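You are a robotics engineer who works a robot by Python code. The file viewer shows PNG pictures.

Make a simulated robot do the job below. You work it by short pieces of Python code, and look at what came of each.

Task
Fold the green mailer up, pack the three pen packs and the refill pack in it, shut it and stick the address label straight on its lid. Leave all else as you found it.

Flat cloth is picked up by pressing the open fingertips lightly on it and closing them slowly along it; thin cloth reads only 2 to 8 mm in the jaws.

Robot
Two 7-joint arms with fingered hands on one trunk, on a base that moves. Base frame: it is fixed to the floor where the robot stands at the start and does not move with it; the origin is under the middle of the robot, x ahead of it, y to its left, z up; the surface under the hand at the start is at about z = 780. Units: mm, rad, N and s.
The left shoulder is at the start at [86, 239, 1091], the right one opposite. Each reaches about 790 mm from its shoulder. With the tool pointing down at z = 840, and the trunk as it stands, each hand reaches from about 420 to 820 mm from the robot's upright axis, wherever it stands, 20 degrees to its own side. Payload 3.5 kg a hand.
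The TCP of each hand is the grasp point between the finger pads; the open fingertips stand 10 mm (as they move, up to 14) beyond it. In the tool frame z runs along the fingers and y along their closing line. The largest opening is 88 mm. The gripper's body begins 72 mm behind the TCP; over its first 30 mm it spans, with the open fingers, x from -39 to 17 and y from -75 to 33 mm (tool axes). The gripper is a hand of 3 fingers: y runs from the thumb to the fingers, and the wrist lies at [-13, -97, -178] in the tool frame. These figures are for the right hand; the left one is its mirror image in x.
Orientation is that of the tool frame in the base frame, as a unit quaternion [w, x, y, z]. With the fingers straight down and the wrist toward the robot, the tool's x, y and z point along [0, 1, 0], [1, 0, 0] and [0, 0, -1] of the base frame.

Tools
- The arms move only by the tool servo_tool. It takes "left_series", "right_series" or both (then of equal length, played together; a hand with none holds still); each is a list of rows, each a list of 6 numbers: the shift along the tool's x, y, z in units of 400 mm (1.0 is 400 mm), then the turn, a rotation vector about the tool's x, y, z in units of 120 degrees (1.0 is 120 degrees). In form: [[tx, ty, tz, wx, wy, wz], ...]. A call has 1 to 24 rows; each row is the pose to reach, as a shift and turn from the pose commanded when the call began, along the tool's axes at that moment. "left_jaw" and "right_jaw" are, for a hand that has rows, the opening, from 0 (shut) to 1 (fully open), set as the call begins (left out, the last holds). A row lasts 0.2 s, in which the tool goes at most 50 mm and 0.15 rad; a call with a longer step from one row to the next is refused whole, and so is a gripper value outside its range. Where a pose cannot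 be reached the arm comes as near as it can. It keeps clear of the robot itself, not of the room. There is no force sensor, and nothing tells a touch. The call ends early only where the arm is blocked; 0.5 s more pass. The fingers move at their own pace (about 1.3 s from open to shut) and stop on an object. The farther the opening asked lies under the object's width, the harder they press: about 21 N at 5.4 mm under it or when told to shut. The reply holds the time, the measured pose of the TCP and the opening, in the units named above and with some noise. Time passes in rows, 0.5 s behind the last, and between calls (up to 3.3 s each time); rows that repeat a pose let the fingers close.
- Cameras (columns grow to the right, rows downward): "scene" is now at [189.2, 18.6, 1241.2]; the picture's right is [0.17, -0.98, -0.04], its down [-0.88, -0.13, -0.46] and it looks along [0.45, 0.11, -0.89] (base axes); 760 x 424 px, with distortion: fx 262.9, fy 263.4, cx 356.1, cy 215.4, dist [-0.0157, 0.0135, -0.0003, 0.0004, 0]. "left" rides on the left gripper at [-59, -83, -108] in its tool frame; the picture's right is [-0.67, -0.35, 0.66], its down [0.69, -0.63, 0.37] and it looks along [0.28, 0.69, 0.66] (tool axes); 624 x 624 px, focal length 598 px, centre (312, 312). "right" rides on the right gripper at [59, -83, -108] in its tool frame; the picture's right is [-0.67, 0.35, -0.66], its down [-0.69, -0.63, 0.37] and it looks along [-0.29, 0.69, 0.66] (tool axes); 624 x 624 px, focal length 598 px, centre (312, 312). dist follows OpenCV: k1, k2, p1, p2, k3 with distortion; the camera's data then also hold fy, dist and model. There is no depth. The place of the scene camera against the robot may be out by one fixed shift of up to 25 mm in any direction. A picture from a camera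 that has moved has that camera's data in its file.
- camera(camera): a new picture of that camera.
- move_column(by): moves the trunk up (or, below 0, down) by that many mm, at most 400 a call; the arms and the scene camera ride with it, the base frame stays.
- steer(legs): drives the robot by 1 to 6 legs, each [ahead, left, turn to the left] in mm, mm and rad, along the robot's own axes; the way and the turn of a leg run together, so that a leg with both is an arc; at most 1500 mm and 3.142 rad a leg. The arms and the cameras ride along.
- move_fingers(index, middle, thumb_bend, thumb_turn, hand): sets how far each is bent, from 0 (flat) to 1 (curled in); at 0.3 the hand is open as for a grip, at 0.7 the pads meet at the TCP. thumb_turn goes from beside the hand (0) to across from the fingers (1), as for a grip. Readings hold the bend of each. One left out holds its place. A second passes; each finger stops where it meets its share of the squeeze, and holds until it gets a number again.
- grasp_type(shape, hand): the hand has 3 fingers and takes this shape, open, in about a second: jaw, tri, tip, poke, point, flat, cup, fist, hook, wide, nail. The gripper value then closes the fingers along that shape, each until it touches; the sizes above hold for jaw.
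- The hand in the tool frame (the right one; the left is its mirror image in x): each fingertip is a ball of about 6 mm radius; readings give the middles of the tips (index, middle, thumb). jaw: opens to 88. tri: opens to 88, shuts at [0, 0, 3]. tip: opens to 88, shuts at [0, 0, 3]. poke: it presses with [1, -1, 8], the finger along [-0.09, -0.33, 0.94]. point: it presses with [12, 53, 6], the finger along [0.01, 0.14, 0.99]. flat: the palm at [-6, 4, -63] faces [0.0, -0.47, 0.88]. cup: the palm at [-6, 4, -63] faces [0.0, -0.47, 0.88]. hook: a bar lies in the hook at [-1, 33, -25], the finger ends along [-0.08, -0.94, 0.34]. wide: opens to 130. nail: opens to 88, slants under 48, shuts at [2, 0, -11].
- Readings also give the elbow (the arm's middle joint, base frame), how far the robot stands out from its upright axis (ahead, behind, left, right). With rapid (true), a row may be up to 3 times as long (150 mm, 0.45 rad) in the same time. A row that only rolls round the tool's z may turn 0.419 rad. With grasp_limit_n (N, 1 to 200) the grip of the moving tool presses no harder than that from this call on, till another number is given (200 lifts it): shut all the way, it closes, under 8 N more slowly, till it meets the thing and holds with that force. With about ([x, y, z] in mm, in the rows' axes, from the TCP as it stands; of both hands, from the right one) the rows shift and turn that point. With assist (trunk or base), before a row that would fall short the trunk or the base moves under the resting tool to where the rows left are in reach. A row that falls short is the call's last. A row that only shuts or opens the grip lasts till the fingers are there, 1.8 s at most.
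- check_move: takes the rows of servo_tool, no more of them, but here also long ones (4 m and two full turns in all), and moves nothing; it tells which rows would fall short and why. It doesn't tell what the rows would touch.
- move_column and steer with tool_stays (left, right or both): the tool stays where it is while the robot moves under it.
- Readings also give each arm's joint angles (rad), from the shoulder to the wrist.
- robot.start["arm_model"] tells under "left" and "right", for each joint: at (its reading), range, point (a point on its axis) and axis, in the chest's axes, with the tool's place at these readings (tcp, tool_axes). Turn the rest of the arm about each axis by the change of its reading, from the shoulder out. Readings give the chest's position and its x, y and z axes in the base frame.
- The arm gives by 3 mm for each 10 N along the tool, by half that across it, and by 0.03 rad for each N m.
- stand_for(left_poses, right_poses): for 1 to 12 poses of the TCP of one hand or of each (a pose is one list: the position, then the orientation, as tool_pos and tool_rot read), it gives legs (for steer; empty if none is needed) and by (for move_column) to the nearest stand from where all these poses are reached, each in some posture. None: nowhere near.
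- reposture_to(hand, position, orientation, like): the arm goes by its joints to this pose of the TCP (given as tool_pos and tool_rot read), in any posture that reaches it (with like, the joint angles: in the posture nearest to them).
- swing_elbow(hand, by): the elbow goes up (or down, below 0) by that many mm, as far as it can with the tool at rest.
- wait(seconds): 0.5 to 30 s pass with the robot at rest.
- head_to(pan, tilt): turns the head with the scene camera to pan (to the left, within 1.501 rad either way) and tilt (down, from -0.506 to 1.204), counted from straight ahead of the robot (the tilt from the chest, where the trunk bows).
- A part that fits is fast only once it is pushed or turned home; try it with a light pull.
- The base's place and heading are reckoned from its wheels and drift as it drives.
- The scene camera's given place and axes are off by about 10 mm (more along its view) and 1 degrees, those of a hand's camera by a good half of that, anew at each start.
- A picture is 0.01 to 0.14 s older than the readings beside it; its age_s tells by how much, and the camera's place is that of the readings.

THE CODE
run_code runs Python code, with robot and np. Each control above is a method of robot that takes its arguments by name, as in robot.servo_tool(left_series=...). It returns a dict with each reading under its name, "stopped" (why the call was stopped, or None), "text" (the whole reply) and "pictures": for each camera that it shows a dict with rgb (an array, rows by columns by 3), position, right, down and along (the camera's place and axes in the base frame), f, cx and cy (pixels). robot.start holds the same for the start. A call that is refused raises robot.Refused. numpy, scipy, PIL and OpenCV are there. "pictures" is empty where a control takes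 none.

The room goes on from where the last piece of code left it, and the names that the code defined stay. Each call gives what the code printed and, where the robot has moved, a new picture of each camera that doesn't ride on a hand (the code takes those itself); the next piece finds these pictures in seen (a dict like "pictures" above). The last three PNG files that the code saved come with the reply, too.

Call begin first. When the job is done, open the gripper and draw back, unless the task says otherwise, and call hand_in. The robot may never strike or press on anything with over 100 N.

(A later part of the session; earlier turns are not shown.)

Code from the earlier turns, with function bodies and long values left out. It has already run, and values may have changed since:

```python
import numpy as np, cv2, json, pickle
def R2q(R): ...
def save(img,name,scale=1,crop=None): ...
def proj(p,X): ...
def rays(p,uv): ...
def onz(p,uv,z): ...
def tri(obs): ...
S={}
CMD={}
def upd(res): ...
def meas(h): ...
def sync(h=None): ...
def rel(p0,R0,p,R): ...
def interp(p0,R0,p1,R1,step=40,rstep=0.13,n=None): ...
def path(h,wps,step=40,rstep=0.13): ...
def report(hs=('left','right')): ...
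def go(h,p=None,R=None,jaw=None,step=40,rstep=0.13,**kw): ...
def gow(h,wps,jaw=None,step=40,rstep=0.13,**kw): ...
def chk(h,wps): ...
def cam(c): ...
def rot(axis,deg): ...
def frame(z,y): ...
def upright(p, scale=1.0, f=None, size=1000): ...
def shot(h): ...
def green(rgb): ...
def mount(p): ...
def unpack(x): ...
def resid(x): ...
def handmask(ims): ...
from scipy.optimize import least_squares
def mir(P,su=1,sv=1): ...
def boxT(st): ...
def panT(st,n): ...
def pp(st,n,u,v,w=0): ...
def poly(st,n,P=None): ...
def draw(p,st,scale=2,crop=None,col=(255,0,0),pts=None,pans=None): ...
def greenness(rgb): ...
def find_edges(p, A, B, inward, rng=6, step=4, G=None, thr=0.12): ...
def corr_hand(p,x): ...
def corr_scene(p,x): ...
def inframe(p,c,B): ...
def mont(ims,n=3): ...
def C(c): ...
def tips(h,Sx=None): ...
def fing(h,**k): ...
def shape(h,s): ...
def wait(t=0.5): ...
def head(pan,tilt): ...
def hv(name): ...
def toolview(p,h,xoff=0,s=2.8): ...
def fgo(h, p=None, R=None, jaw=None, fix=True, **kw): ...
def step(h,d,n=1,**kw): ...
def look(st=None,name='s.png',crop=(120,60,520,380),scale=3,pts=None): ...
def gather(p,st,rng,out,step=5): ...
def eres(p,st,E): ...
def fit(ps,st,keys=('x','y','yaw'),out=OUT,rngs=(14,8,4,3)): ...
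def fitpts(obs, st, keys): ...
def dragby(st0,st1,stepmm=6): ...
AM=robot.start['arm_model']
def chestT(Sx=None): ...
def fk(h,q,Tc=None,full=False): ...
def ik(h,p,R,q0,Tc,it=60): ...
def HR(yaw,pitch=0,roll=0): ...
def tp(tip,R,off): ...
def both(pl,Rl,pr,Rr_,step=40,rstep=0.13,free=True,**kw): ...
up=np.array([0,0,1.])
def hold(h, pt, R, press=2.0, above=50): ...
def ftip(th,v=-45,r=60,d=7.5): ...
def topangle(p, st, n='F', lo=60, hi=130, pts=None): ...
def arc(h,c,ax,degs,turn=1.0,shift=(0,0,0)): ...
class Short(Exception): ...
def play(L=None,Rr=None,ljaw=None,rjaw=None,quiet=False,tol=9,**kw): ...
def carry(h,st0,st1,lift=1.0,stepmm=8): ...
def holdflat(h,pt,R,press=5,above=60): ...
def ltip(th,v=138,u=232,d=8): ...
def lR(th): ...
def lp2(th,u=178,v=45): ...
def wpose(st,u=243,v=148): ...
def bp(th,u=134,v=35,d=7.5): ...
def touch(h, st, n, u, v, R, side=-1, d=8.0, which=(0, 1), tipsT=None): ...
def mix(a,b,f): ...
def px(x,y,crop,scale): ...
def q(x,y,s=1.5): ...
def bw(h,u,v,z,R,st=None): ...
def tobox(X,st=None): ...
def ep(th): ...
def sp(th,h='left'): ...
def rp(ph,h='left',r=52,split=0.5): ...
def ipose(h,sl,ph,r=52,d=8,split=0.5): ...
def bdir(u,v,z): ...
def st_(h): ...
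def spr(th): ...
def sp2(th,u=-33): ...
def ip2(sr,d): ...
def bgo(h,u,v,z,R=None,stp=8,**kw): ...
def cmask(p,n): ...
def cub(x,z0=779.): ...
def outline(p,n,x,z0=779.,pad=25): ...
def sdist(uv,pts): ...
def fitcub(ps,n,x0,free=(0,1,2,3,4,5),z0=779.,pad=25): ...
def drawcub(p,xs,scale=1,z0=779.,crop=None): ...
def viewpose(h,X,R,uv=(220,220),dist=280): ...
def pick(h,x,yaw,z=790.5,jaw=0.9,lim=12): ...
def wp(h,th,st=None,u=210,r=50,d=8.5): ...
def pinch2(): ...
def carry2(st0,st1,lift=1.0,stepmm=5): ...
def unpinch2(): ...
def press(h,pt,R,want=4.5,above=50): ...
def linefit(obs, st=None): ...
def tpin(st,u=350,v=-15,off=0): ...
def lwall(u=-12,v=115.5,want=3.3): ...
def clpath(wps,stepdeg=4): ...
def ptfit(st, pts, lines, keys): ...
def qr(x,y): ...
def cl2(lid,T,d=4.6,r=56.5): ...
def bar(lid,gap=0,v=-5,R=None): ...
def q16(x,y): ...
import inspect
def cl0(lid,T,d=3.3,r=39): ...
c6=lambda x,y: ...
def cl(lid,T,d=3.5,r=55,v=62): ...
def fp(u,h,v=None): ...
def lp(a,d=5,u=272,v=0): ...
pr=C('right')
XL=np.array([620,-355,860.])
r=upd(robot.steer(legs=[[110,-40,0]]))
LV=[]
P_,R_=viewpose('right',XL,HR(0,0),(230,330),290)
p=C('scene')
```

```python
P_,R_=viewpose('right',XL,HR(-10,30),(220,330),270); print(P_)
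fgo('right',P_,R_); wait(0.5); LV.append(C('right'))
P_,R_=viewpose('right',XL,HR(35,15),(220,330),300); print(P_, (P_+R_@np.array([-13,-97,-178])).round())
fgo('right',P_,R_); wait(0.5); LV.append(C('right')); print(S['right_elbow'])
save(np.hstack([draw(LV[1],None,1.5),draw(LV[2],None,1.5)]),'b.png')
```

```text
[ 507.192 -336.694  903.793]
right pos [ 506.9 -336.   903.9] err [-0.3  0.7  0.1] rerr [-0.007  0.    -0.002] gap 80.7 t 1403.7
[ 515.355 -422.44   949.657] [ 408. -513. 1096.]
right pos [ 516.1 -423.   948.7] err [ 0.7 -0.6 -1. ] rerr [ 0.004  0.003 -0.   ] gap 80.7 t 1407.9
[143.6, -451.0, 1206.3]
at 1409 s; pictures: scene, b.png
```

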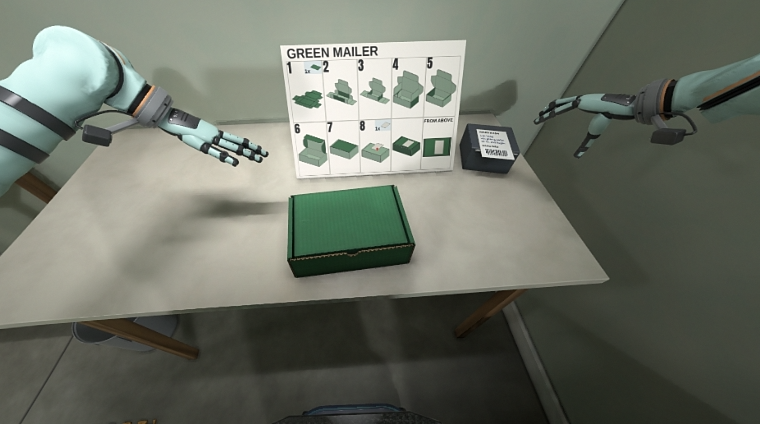

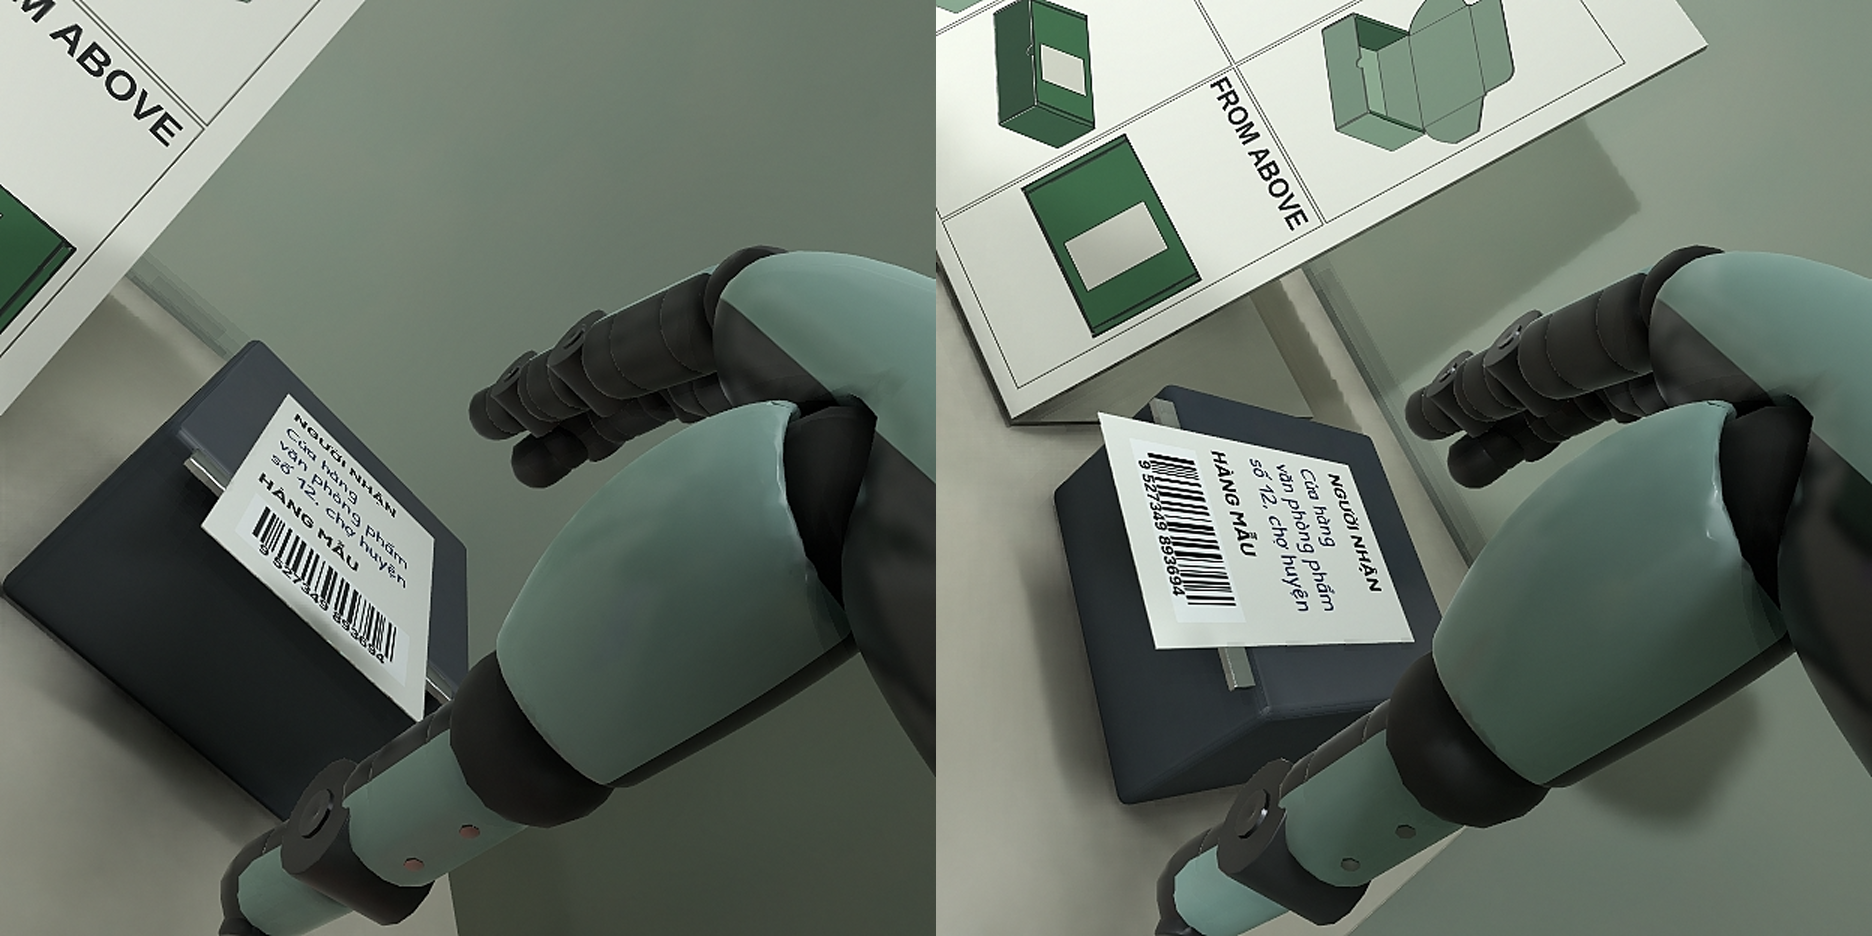

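```python
o=936
OBS={'FL':[(392,364),(289,394),(1349-o,463)],'FR':[(512,527),(434,536),(1413-o,641)],'NR':[(337,738),(421,722),(1155-o,648)],'NL':[(167,529),(201,525),(1098-o,412)],
 'barL':[(196,457),(186,461),(1150-o,402)],'barR':[(402,712),None,(1233-o,688)],'dFL':[(388,297),(256,340),(1368-o,435)],'dNL':[(203,418),(180,432),(1168-o,386)],'dNR':[(440,715),None,(1268-o,712)],'dbL':[(110,502),(3,583),(1056-o,490)],'dbR':[(317,748),None,(1122-o,803)]}
LB={}
for k,v in OBS.items():
    X_,e=tri([(pi,q(*uv)) for pi,uv in zip(LV,v) if uv is not None]); LB[k]=X_; print(k,X_.round(1),np.round(e,1))
for a,b in (('FL','FR'),('NL','NR'),('FL','NL'),('FR','NR'),('barL','barR')):
    d=LB[a]-LB[b]; print(a,b,d.round(1),np.linalg.norm(d).round(1),np.degrees(np.arctan2(d[1],d[0])).round(1))
# board picture homography
src=np.float32([(1022,187),(1125,134),(1201,279),(1094,336)]); dst=np.float32([(-76,117),(76,117),(76,-117),(-76,-117)])
H=cv2.getPerspectiveTransform(src,dst); print(cv2.perspectiveTransform(np.float32([[(1064,243),(1143,201),(1168,248),(1089,291)]]),H).round(1))
```

```text
FL [ 681.7 -341.6  855.4] [0.5 0.6 0.6]
FR [ 666.9 -415.5  855.1] [1.  1.2 0.4]
NR [ 556.1 -393.3  854.6] [0.9 1.3 0.6]
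NL [ 570.8 -319.1  854.6] [0.  0.1 0.1]
barL [ 596.7 -312.4  851.9] [0.2 0.4 0.5]
barR [ 576.8 -410.   853. ] [0.1 0.1]
dFL [ 710.8 -326.1  852.4] [0.4 0.2 0.5]
dNL [ 606.7 -307.   853.2] [1.3 1.2 0.6]
dNR [ 582.2 -420.3  856.6] [0.4 0.4]
dbL [ 606.8 -305.7  782.9] [0.7 1.  0.4]
dbR [ 584.4 -420.8  782. ] [0.4 0.4]
FL FR [14.9 73.9  0.4] 75.4 78.6
NL NR [14.8 74.2 -0. ] 75.6 78.7
FL NL [110.9 -22.4   0.9] 113.1 -11.4
FR NR [110.8 -22.2   0.5] 113.0 -11.3
barL barR [19.9 97.5 -1.1] 99.6 78.5
[[[-58.8  16.7]
  [ 56.3  17.6]
  [ 57.  -57.8]
  [-57.  -59.4]]]
at 1409 s; pictures: none, as the robot has not moved
```

```python
print(np.round(AM['right']['range'],2).tolist()); print([ (k,S[k]) for k in S if 'joint' in k])
Tc=chestT(); rg=np.array(AM['right']['range'])
NC=(LB['NL']+LB['NR'])/2; LY=-11.35
def PR(yaw,pitch=0,thumb_up=True,roll=0):
    z=np.array([1.,0,0]); y=np.array([0,0,-1. if thumb_up else 1.]); R=np.c_[np.cross(y,z),y,z]
    return rot('z',yaw)@rot('y',pitch)@rot('x',roll)@R
rng=np.random.default_rng(0)
def best(h,p,R,n=25):
    rg=np.array(AM[h]['range']); out=[]
    for k in range(n):
        q0=rg[:,0]+(rg[:,1]-rg[:,0])*rng.random(7)
        qq,e=ik(h,p,R,q0,Tc)
        if e<2e-3: out.append((np.minimum(qq-rg[:,0],rg[:,1]-qq).min(),qq,fk(h,qq,Tc,True)[2][3]))
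    if not out: return None
    out.sort(key=lambda t:-t[0]); return round(out[0][0],2),out[0][1].round(2).tolist(),out[0][2].round().tolist(),len(out)
for tu,pit in ((True,0),(False,0),(False,30)):
  for dy in (-30,0,30):
    print(tu,pit,dy,'pick',best('right',NC+[8,-2,0],PR(LY+dy,pit,tu)))
    print(tu,pit,dy,'lid ',best('right',np.array([345,-12,885.]),PR(5.6+dy,max(pit,14),tu)))
```

```text
[[-1.15, 2.97], [-0.4, 2.57], [-2.57, 2.57], [0.03, 2.51], [-2.86, 2.86], [-2.86, 2.86], [-3.0, 3.0]]
[('left_joint angles', [1.23, 1.059, -0.688, 1.358, 2.405, -1.728, -0.436]), ('right_joint angles', [2.033, 1.405, -2.375, 1.18, -0.042, 0.787, 1.473]), ("right joints allow a turn about the tool's z of", [0.349, -0.698]), ("left joints allow a turn about the tool's z of", [0.698, -2.618])]
True 0 -30 pick (np.float64(0.95), [0.88, 0.55, -0.36, 1.35, 0.39, -1.68, -1.5], [182.0, -335.0, 906.0], 10)
True 0 -30 lid  (np.float64(0.56), [2.05, 0.36, -1.82, 1.95, 1.75, -1.82, -0.06], [270.0, -172.0, 1180.0], 13)
True 0 0 pick (np.float64(0.94), [1.24, 1.19, -1.35, 1.57, 0.69, -0.91, -1.43], [173.0, -449.0, 1061.0], 15)
True 0 0 lid  (np.float64(0.32), [0.54, -0.08, -0.63, 2.2, 0.68, -2.52, -1.64], [74.0, -169.0, 813.0], 14)
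True 0 30 pick (np.float64(0.96), [1.35, 1.32, -1.61, 1.43, -1.79, 0.13, 0.3], [158.0, -465.0, 1095.0], 18)
True 0 30 lid  (np.float64(0.22), [0.46, -0.05, -0.38, 2.29, 0.98, -2.35, -2.3], [57.0, -187.0, 804.0], 5)
False 0 -30 pick (np.float64(0.72), [1.14, 0.59, -1.57, 0.76, 1.67, 2.12, -1.51], [219.0, -315.0, 942.0], 10)
False 0 -30 lid  (np.float64(0.5), [0.55, 0.1, -1.1, 1.71, -0.99, -2.01, 2.0], [75.0, -216.0, 808.0], 6)
False 0 0 pick (np.float64(0.89), [0.85, 0.76, -1.04, 0.93, 1.16, 1.53, -0.89], [159.0, -382.0, 916.0], 8)
False 0 0 lid  (np.float64(0.51), [0.42, 0.4, -1.04, 2.0, -1.19, -1.3, 1.94], [46.0, -310.0, 811.0], 7)
False 0 30 pick (np.float64(0.41), [1.04, 0.29, 1.57, 0.44, 2.03, -1.76, -1.76], [200.0, -295.0, 907.0], 14)
False 0 30 lid  (np.float64(0.48), [0.07, 0.2, -0.44, 2.03, -0.49, 0.21, 0.55], [-56.0, -274.0, 791.0], 11)
False 30 -30 pick (np.float64(0.86), [0.98, 0.81, -1.04, 1.34, 2.0, 1.74, -1.81], [184.0, -386.0, 950.0], 8)
False 30 -30 lid  (np.float64(0.48), [0.59, 0.08, -1.07, 1.87, -0.64, -2.13, 1.91], [85.0, -208.0, 812.0], 12)
False 30 0 pick (np.float64(1.02), [0.52, 0.62, -0.2, 1.45, -0.92, -0.51, 1.79], [88.0, -381.0, 861.0], 14)
False 30 0 lid  (np.float64(0.35), [0.16, 0.13, -0.77, 2.16, -0.95, -0.91, 1.27], [-36.0, -243.0, 787.0], 6)
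False 30 30 pick (np.float64(1.16), [0.91, 1.15, -1.13, 1.19, 1.09, 0.74, -0.04], [135.0, -462.0, 1001.0], 15)
False 30 30 lid  (np.float64(0.31), [0.01, -0.04, -0.29, 2.2, -2.49, 0.58, 2.2], [-74.0, -204.0, 789.0], 15)
at 1409 s; pictures: none, as the robot has not moved
```

```python
fgo('right',[400,-350,1010],HR(0,30))
RP=PR(LY,0); zl=RP[:,2]
pre=NC-zl*130+up*110
print(pre,best('right',pre,RP))
qq,e=ik('right',pre,RP,[1.24,1.19,-1.35,1.57,0.69,-0.91,-1.43],chestT()); print(qq,e)
r=upd(robot.reposture_to(hand='right',position=pre.tolist(),orientation=R2q(RP),like=qq.tolist())); print(r['stopped'],S['right_joint angles'],S['right_elbow']); sync(); report()
pr=C('right'); save(draw(pr,None,1.5),'b.png')
```

```text
right hand would fall short: row 6 (row 6: joint 5, 7 at its end (1 is at the shoulder); short by 10.0 mm and 0.052 rad; another posture of the arm reaches the last pose; with assist the robot looks for a place from which the rows are in reach)
right fingertips at the last pose, as now bent (base frame): [[444.0, -344.0, 1032.0], [445.0, -358.0, 1031.0], [358.0, -349.0, 983.0]]
Traceback (most recent call last):
  File "code203", line 1, in <module>
    fgo('right',[400,-350,1010],HR(0,30))
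    ~~~^^^^^^^^^^^^^^^^^^^^^^^^^^^^^^^^^^
Short: would fall short; nothing moved in this call
at 1411 s; pictures: scene
```

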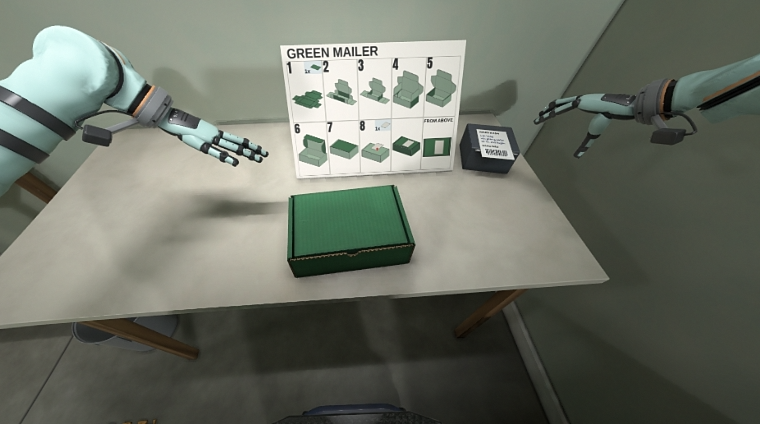

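```python
sync(); fgo('right',[400,-380,1000],CMD['right'][1],fix=False); print(S['right_joint angles'],S['right_elbow'])
RP=PR(LY,0); zl=RP[:,2]
pre=NC-zl*150+up*130
print(pre,best('right',pre,RP))
qq,e=ik('right',pre,RP,[1.24,1.19,-1.35,1.57,0.69,-0.91,-1.43],chestT()); print(qq,e)
# preview the joint-space way
q0=np.array(S['right_joint angles'])
for cand in (qq, qq+np.array([0,0,0,0,-np.pi,-2*qq[5],np.pi])):
    print(cand.round(2))
    for f in np.linspace(0,1,7):
        P_,R_,pts_,_=fk('right',q0+(cand-q0)*f,chestT(),True); print('  ',P_.round(),pts_[3].round(),(P_+R_@np.array([59,-83,-108])).round())
```

```text
right pos [ 400.4 -378.6  997.4] err [ 0.4  1.4 -2.6] rerr [-0.004 -0.007 -0.001] gap 80.7 t 1414.5
[2.426, 1.927, -2.335, 1.826, -0.976, 0.688, 2.257] [7.1, -503.9, 1191.1]
[ 416.389 -326.692  984.571] (np.float64(0.18), [0.53, 1.12, -0.15, 2.34, 1.13, -1.86, -1.55], [73.0, -482.0, 971.0], 14)
[ 1.341  1.666 -1.238  2.374  1.009 -1.354 -1.184] 0.0005879881730375221
[ 1.34  1.67 -1.24  2.37  1.01 -1.35 -1.18]
   [ 396. -379. 1002.] [   7. -507. 1191.] [ 274. -393. 1085.]
   [ 437. -344. 1034.] [  19. -505. 1196.] [ 295. -377. 1061.]
   [ 468. -327. 1060.] [  32. -502. 1196.] [ 325. -367. 1044.]
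   [ 481. -327. 1068.] [  46. -501. 1192.] [ 342. -368. 1036.]
   [ 475. -333. 1056.] [  59. -500. 1183.] [ 335. -377. 1036.]
   [ 453. -335. 1026.] [  70. -500. 1170.] [ 313. -379. 1048.]
   [ 416. -327.  985.] [  77. -502. 1152.] [ 299. -363. 1068.]
[ 1.34  1.67 -1.24  2.37 -2.13  1.35  1.96]
   [ 396. -379. 1002.] [   7. -507. 1191.] [ 274. -393. 1085.]
   [ 374. -356.  975.] [  19. -505. 1196.] [ 260. -377. 1068.]
   [ 351. -339.  949.] [  32. -502. 1196.] [ 247. -364. 1052.]
   [ 331. -327.  926.] [  46. -501. 1192.] [ 235. -353. 1037.]
   [ 314. -318.  908.] [  59. -500. 1183.] [ 225. -344. 1023.]
   [ 302. -309.  894.] [  70. -500. 1170.] [ 215. -336. 1012.]
   [ 292. -300.  886.] [  77. -502. 1152.] [ 205. -328. 1002.]
at 1415 s; pictures: scene
```

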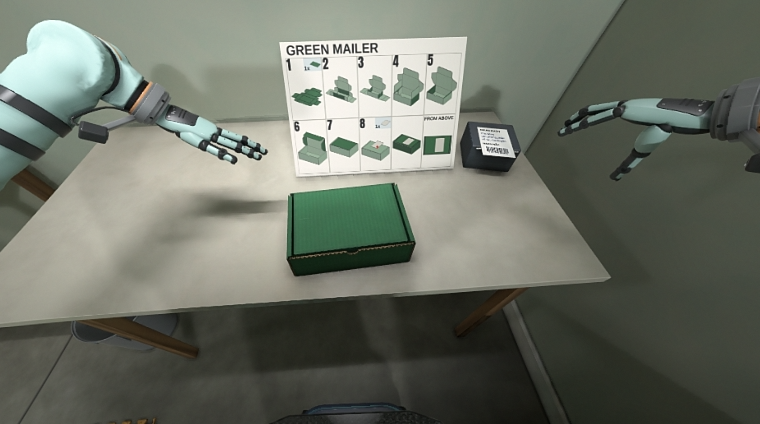

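```python
pre=NC-zl*130+up*110
qq,e=ik('right',pre,RP,[1.24,1.3,-1.35,1.57,0.69,-0.91,-1.43],chestT()); print(qq,e)
r=upd(robot.reposture_to(hand='right',position=pre.tolist(),orientation=R2q(RP),like=qq.tolist())); print(r['stopped'],S['right_joint angles'],S['right_elbow']); sync(); report()
pr=C('right'); save(draw(pr,None,1.5),'b.png')
```

```text
[ 1.317  1.606 -1.269  2.289  0.936 -1.307 -1.198] 5.58867824415749e-05
None [1.321, 1.618, -1.276, 2.3, 0.937, -1.302, -1.196] [87.8, -498.9, 1145.0]
left pos [461.1 251.2 936.6] err [0. 0. 0.] rerr [0. 0. 0.] gap 0.0 t 1420.4
right pos [ 435.  -330.1  964.6] err [0. 0. 0.] rerr [0. 0. 0.] gap 80.7 t 1420.4
at 1421 s; pictures: scene, b.png
```

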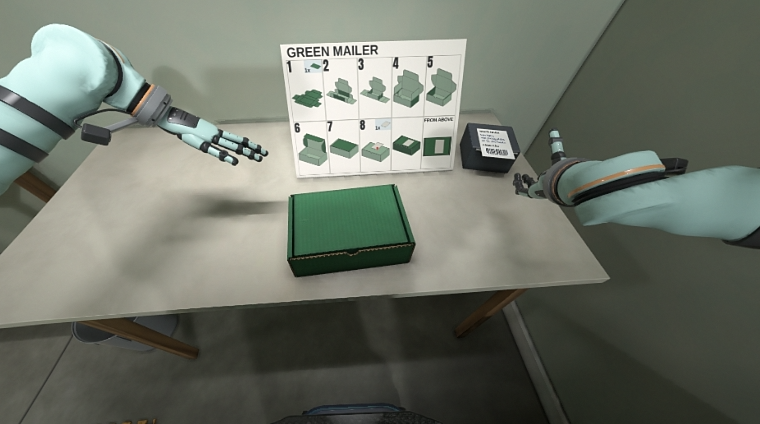

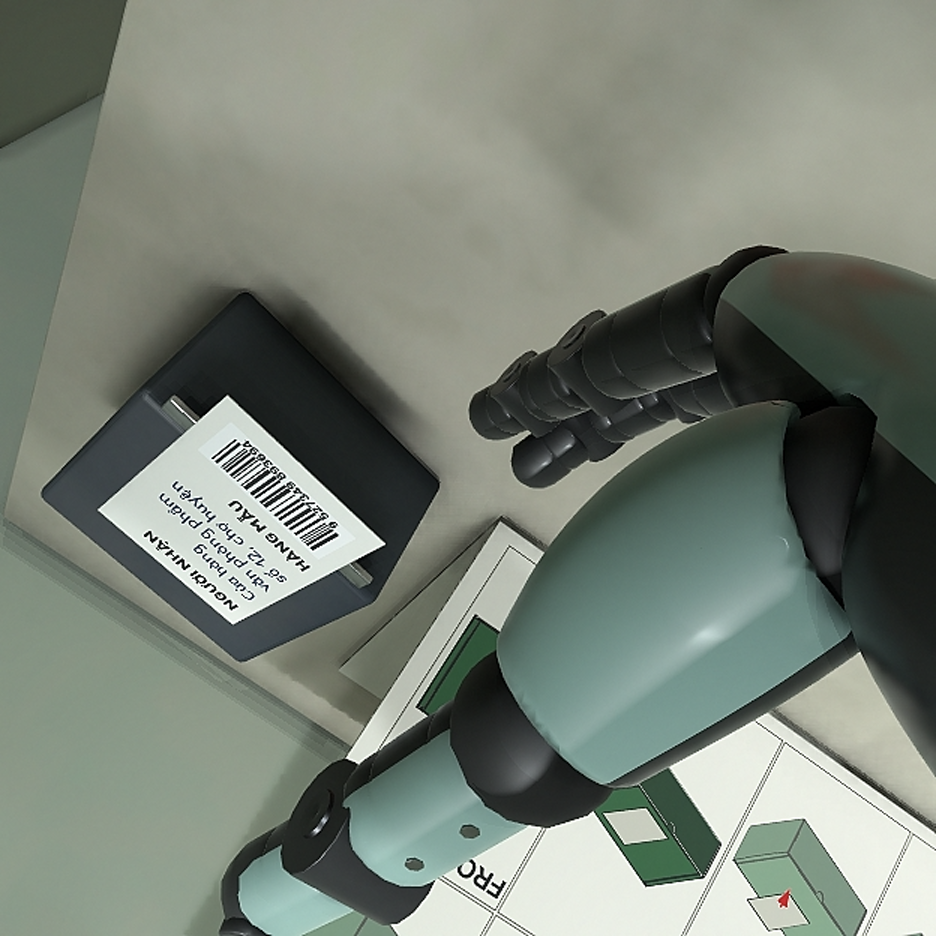

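```python
LV.append(pr)
fgo('right',NC-zl*35,RP,jaw=0.3); print(S['right_joint angles'],S['right_elbow'],S['right_fingertips'])
play(Rr=[CMD['right']]*2,rjaw=0,grasp_limit_n=12); wait(0.5); print(S['right_fingertips'],S['right_bend'])
pr=C('right'); LV.append(pr); p=C('scene')
def mark(pi,X,scale=1.5,col=(255,0,0),crop=None):
    im=draw(pi,None,scale,crop=crop).copy(); c0=(0,0) if crop is None else crop[:2]
    for u in proj(pi,X): cv2.circle(im,(int((u[0]-c0[0]+.5)*scale),int((u[1]-c0[1]+.5)*scale)),3,col,-1)
    return im
X4=np.array([LB[k] for k in('FL','FR','NR','NL','barL','barR')])
save(np.hstack([mark(LV[3],X4),mark(pr,np.r_[X4,tips('right')])]),'b.png')
save(mark(p,np.r_[X4,tips('right')],5,crop=(420,90,600,220)),'a.png')
```

```text
right pos [ 529.  -349.8  853.2] err [-0.1 -0.5 -1.4] rerr [ 0.002 -0.002  0.008] gap 28.2 t 1425.3
[1.18, 1.295, -1.332, 1.789, 0.63, -1.009, -1.297] [146.1, -469.3, 1068.7] [[5.3, 18.4, 3.7], [-8.9, 21.2, 2.6], [0.4, -20.2, 2.0]]
right pos [ 529.  -349.9  853.2] err [-0.1 -0.6 -1.4] rerr [ 0.003 -0.003  0.009] gap 0.1 t 1427.4
[[0.9, 2.9, 3.0], [-10.6, 0.4, 1.4], [-2.0, -4.4, 1.9]] [0.7, 0.72, 0.71, 1.0]
at 1428 s; pictures: scene, b.png, a.png
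```

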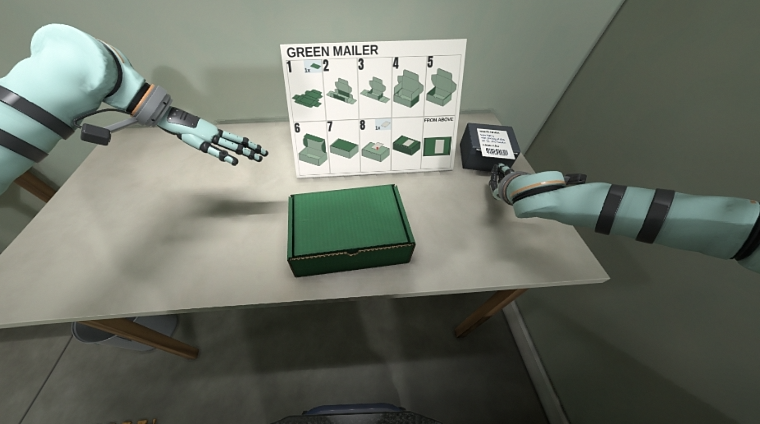

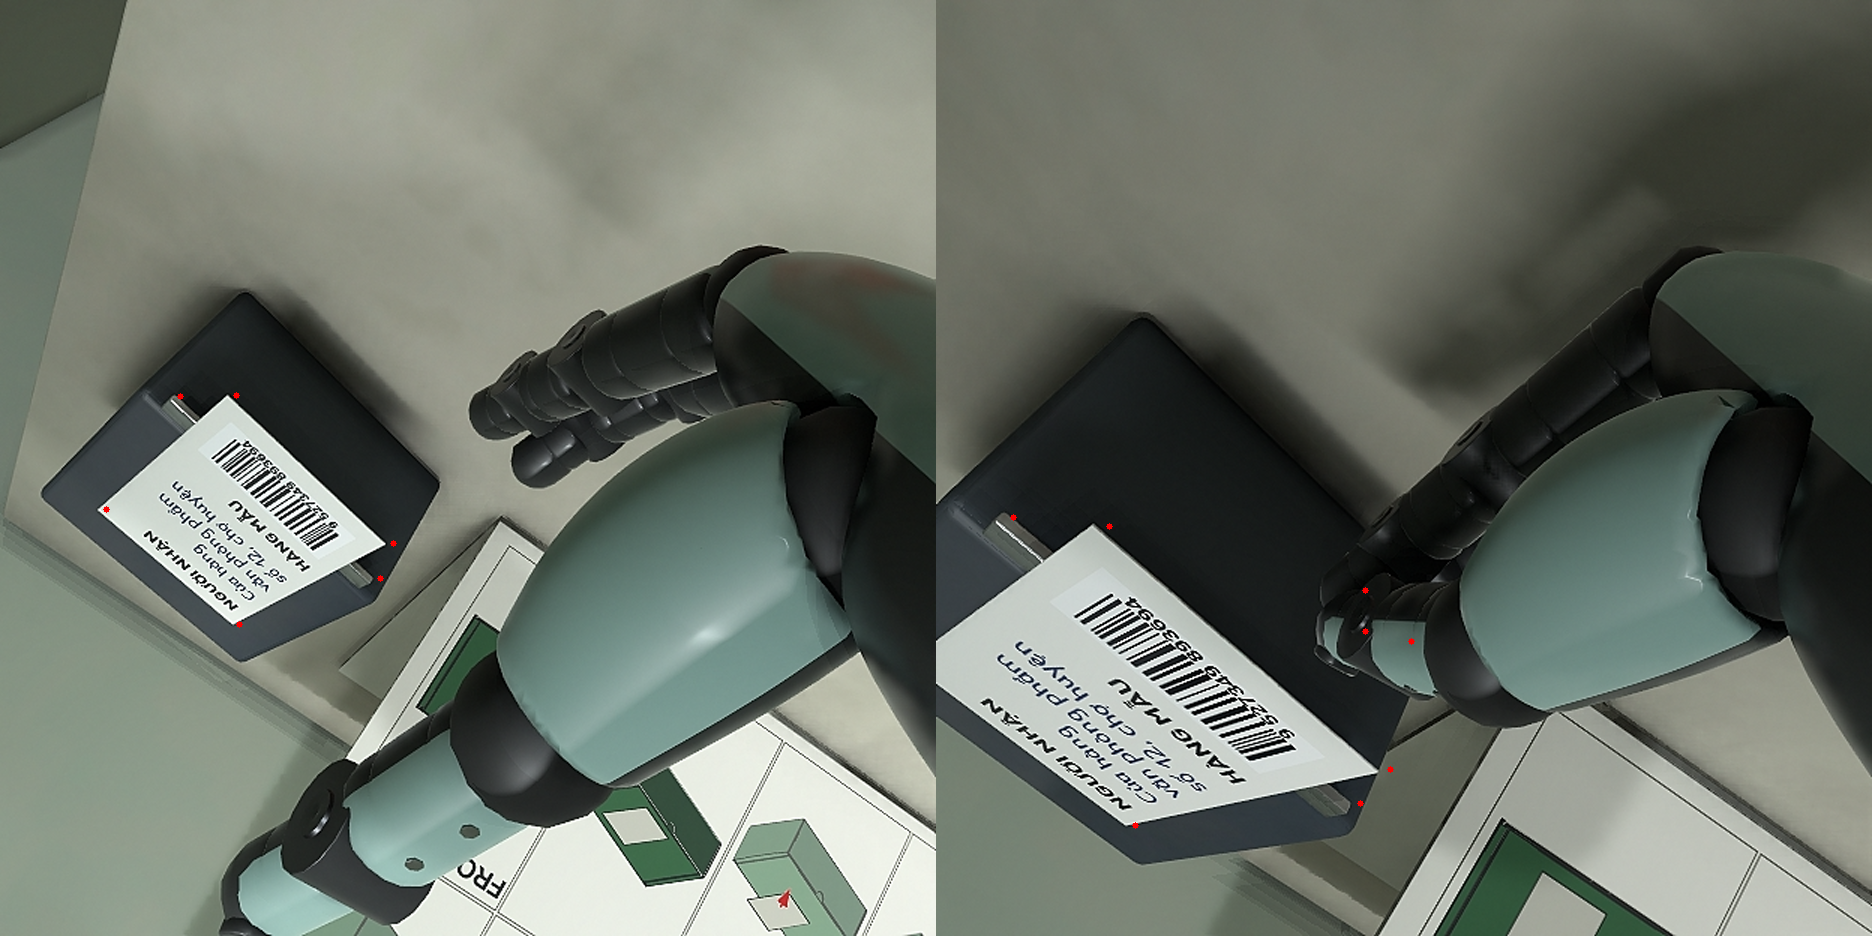

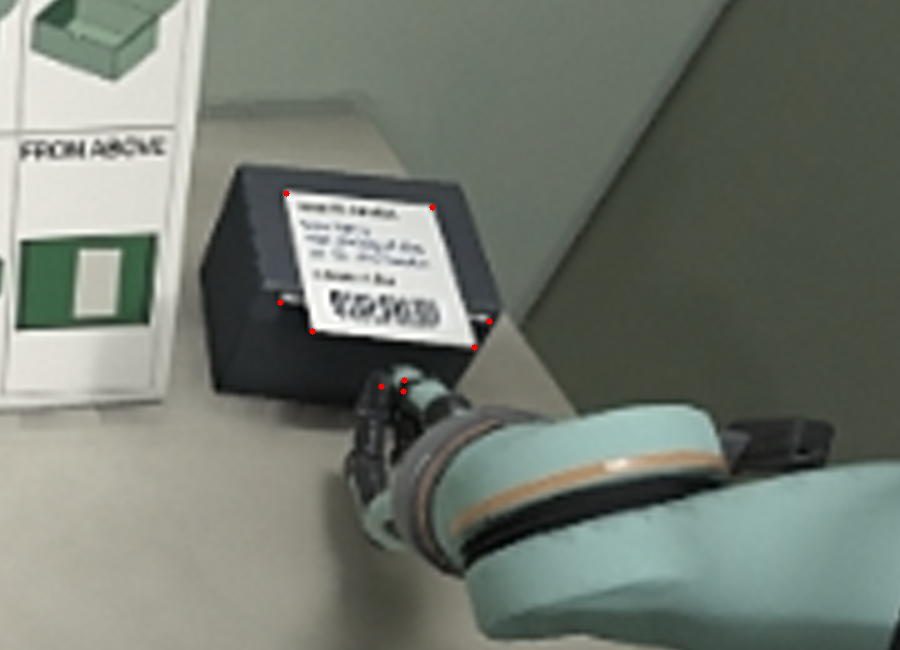

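```python
LOC={'FL':(56.5,37.75),'FR':(56.5,-37.75),'NR':(-56.5,-37.75),'NL':(-56.5,37.75)}
def labT(x):
    return rot('z',x[3])@rot('y',x[4])@rot('x',x[5]),np.array(x[:3])
def labfit(obs,x0,free=range(6),w=0.02):
    free=list(free); x0=np.array(x0,float)
    def f(z):
        x=x0.copy(); x[free]=z; R,c=labT(x)
        return np.concatenate([proj(pi,c+R@np.r_[LOC[k],0])[0]-np.array(uv) for pi,k,uv in obs]+[(z-x0[free])*w])
    s=least_squares(f,x0[free]); x=x0.copy(); x[free]=s.x; print('label',x.round(1),'res',f(s.x)[:2*len(obs)].round(1)); return x
o3=[(LV[3],'NR',q(228,395)),(LV[3],'NL',q(386,545)),(LV[3],'FL',q(233,625)),(LV[3],'FR',q(98,509))]
o4=[(LV[4],'NR',q(1093-o,524)),(LV[4],'NL',q(1379-o,771)),(LV[4],'FL',q(1125-o,826))]
x0=[619,-367.4,855,LY,0,0]
labfit(o3,x0,range(4)); labfit(o4,x0,range(4)); XLb=labfit(o3+o4,x0,range(4)); labfit(o3+o4,x0)
```

```text
label [ 617.3 -369.4  858.2  -11.5    0.     0. ] res [-0.   0.1  0.1  0.   0.1 -0.3 -0.2  0.2]
label [ 617.3 -369.9  857.1  -11.5    0.     0. ] res [-0.2 -0.2 -0.1  0.7  0.5 -0.7]
label [ 618.2 -369.6  856.9  -11.4    0.     0. ] res [ 0.1 -0.8 -0.1 -1.3  0.4 -1.4  0.4 -0.6 -0.1  1.2 -0.8  1.1  0.7 -0.4]
label [ 618.6 -369.6  856.9  -11.4   -0.4   -0. ] res [ 0.3 -0.8 -0.1 -1.5  0.1 -0.8  0.   0.1  0.4  0.8 -0.8  0.3  0.2  0.5]
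at 1428 s; pictures: none, as the robot has not moved
```

```python
XLb=np.array([617.7,-369.7,857,-11.45,0,0]); RP=PR(-11.45,0); zl=RP[:,2]
G=XLb[:3]-zl*(56.5-8)+RP[:,0]*2.5-up*0.5
fgo('right',G-zl*30,RP,jaw=0.25)
go('right',G,RP); 
m,mR=meas('right'); print(m-G)
pr=C('right'); p=C('scene')
Rl,cL=labT(XLb); X4=np.array([cL+Rl@np.r_[LOC[k],0] for k in LOC]); print(((tips('right')-cL)@Rl).round(1))
save(mark(pr,np.r_[X4,tips('right')]),'b.png')
save(mark(p,np.r_[X4,tips('right')],5,crop=(420,90,600,220)),'a.png')
```

```text
right pos [ 539.9 -357.   856.2] err [-0.4 -0.4 -0.3] rerr [ 0.003 -0.001  0.001] gap 15.8 t 1428.6
right pos [ 570.1 -364.9  856.1] err [ 0.4 -2.4 -0.4] rerr [ 0.005 -0.003  0.001] gap 21.4 t 1429.4
[ 0.431 -2.378 -0.4  ]
[[-44.7 -10.  -17.5]
 [-45.1   4.5 -17.5]
 [-44.4  -4.8  15.7]]
at 1429 s; pictures: scene, b.png, a.png
```

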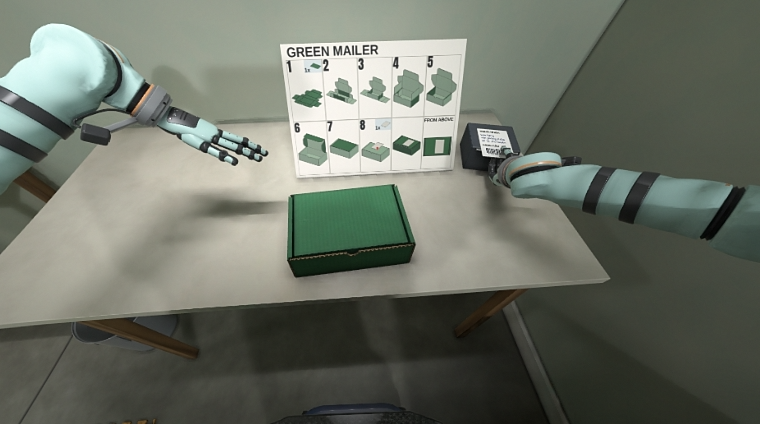

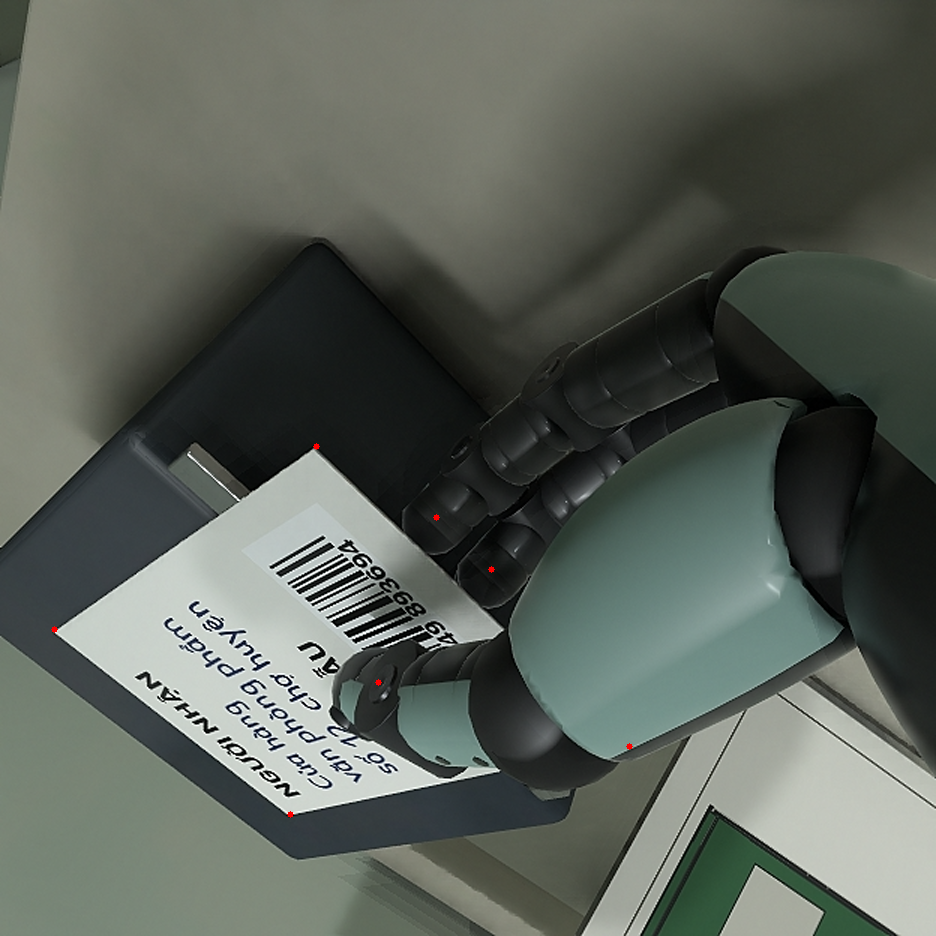

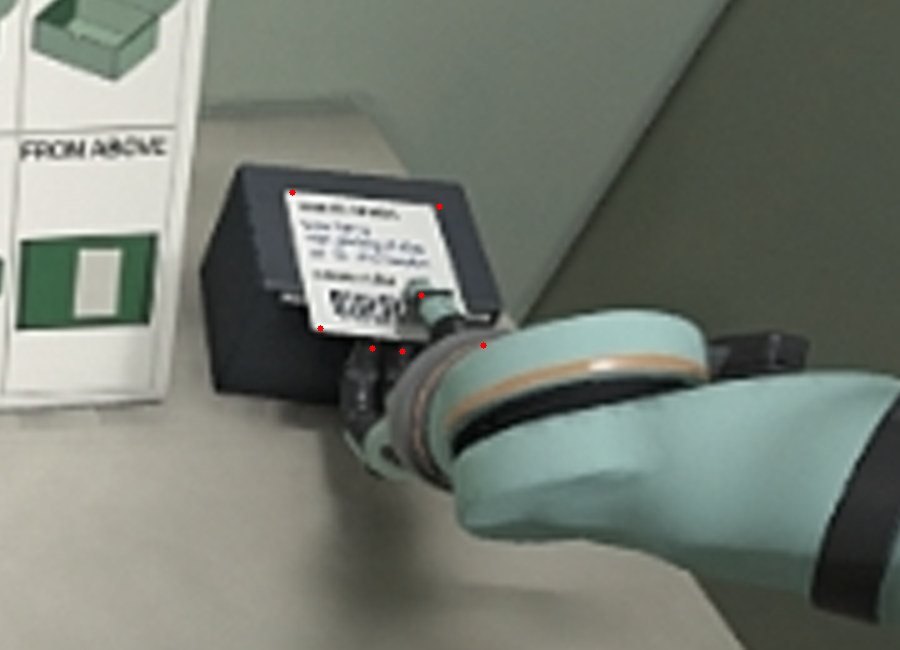

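```python
play(Rr=[CMD['right']]*2,rjaw=0,grasp_limit_n=12); wait(0.5); print(S['right_fingertips'],S['right_bend'],S['right_finger_gap'])
pa=C('right')
step('right',-zl*6+up*1,n=3); report(['right']); print(S['right_fingertips'])
pb=C('right'); p=C('scene')
save(np.hstack([mark(pa,X4),mark(pb,X4)]),'b.png')
save(mark(p,X4,5,crop=(420,90,600,220)),'a.png')
```

```text
right pos [ 570.2 -365.   855.9] err [ 0.5 -2.5 -0.6] rerr [ 0.003 -0.001  0.001] gap 0.0 t 1431.1
[[5.1, 4.2, 2.4], [-8.6, 3.8, 3.4], [-0.3, -4.0, 1.9]] [0.7, 0.71, 0.72, 1.0] 0.0
right pos [ 563.6 -362.8  856.7] err [-0.2 -1.5 -0.8] rerr [ 0.004 -0.002 -0.   ] gap 0.0 t 1432.5
[[5.1, 4.2, 2.4], [-8.6, 3.8, 3.4], [-0.3, -4.0, 1.9]]
at 1433 s; pictures: scene, b.png, a.png
```

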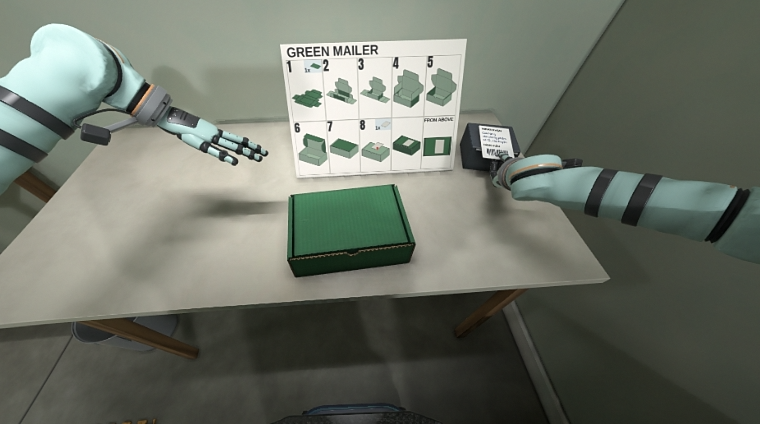

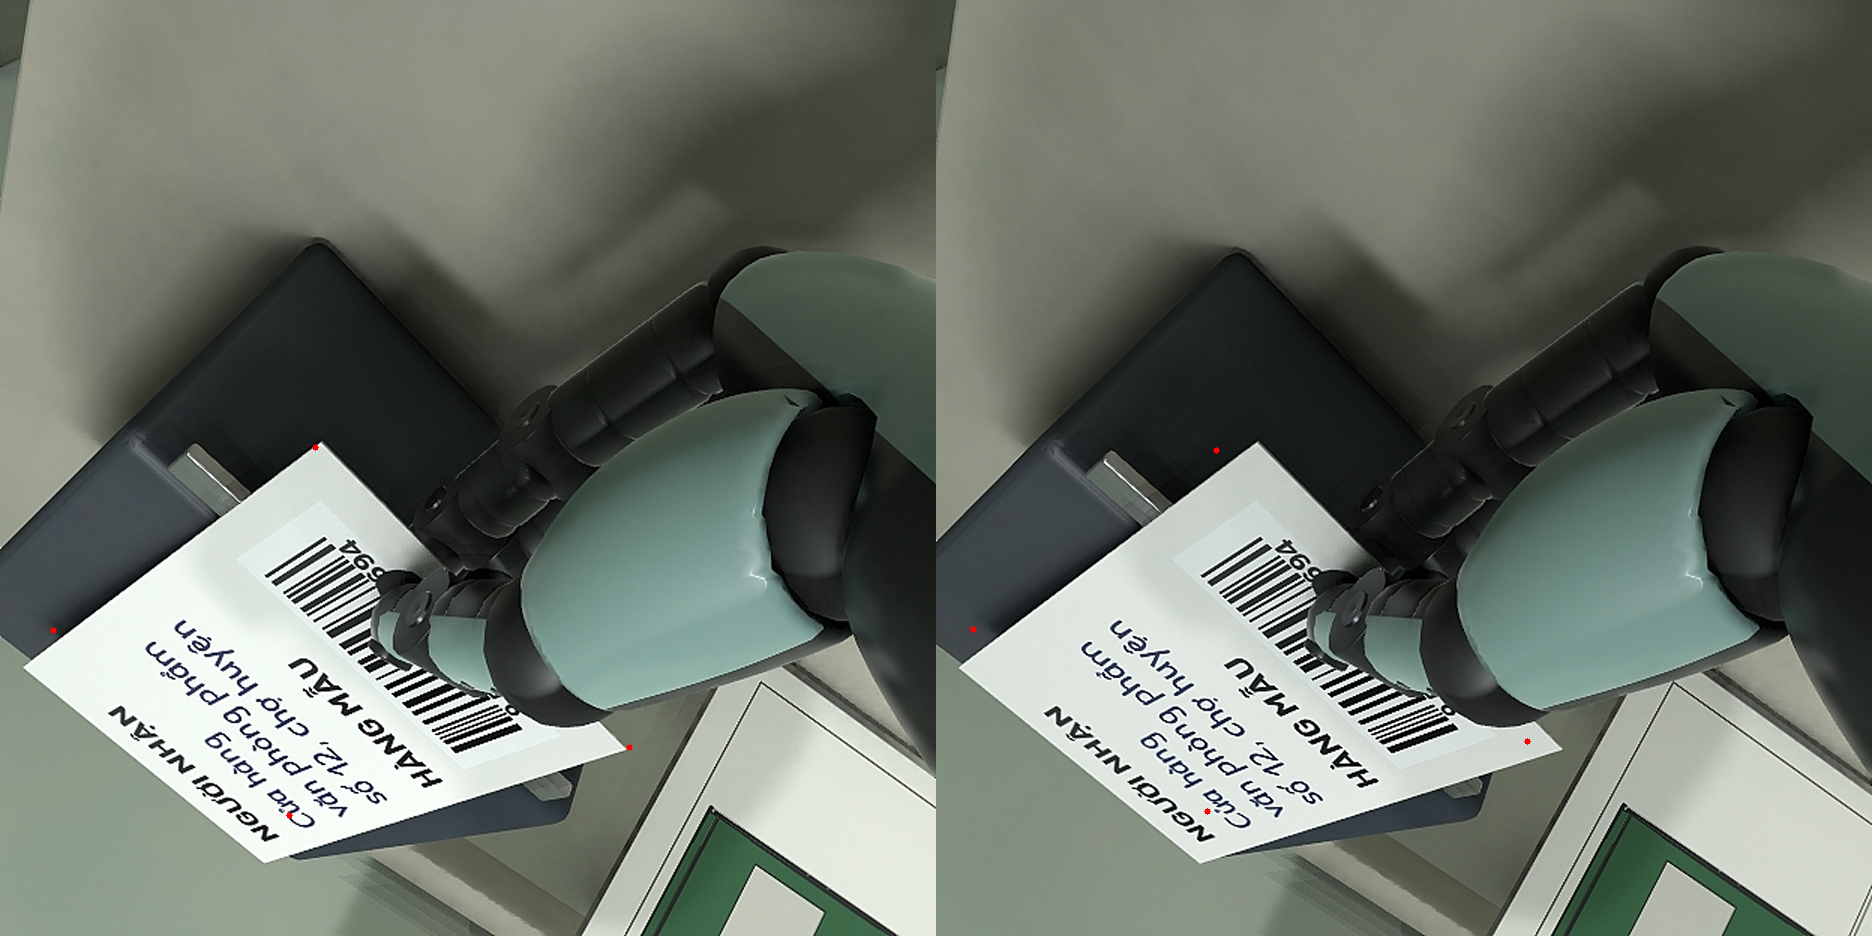

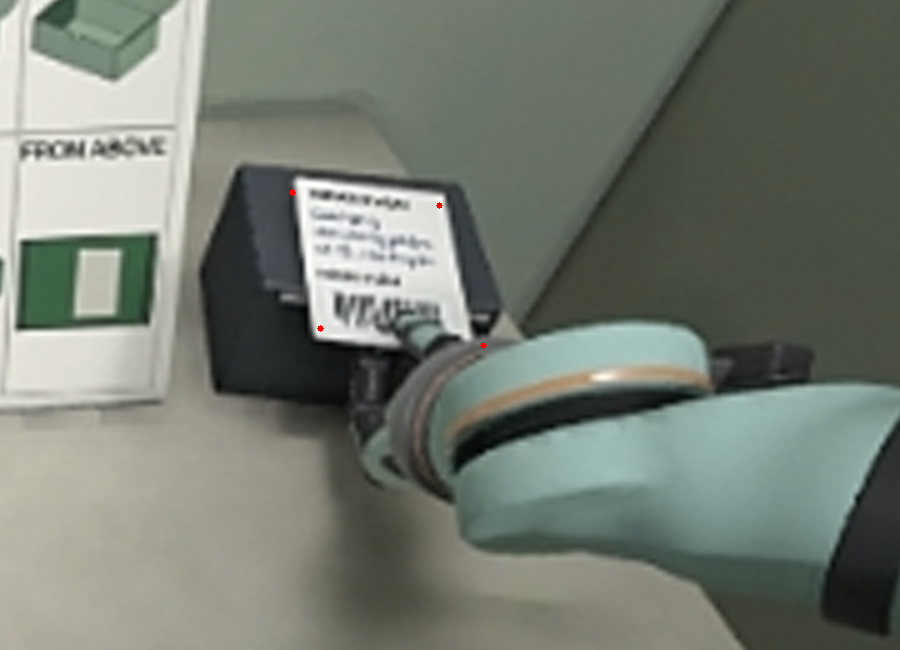

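```python
step('right',-zl*15+up*25,n=3); step('right',-zl*85+up*50,n=5); wait(0.5); report(['right']); print(S['right_fingertips'])
pr=C('right'); p=C('scene')
ob=[(pr,'NR',q(1258-o,442)),(pr,'NL',q(1562-o,749)),(pr,'FL',q(1201-o,863)),(pr,'FR',q(959-o,666))]
m,mR=meas('right')
xh=labfit(ob,np.r_[m+zl*48,LY,-8,0])
Rl,cL=labT(xh); LRt=mR.T@Rl; Lct=mR.T@(cL-m); print(Lct.round(1),LRt.round(3))
X4=np.array([cL+Rl@np.r_[LOC[k],0] for k in LOC]); print(((tips('right')-cL)@Rl).round(1))
save(mark(pr,X4),'b.png')
save(mark(p,X4,4,crop=(420,70,640,230)),'a.png')
```

```text
right pos [ 467.  -342.8  932.6] err [ 1.2 -1.3  0.1] rerr [ 0.004 -0.002 -0.   ] gap 0.0 t 1435.4
[[5.1, 4.2, 2.4], [-9.6, 3.2, 3.3], [-0.7, -5.1, 2.7]]
label [ 514.  -347.   937.9  -11.7   -6.5    1.8] res [-0.1 -0.1  0.1  0.1 -0.3 -0.2  0.2  0.2]
[-5.3 -5.2 46.9] [[ 0.003 -1.     0.026]
 [-0.112 -0.027 -0.993]
 [ 0.994  0.001 -0.112]]
[[-45.3 -10.6  -4. ]
 [-44.3   4.1  -3.5]
 [-44.   -4.6   5. ]]
at 1435 s; pictures: scene, b.png, a.png
```

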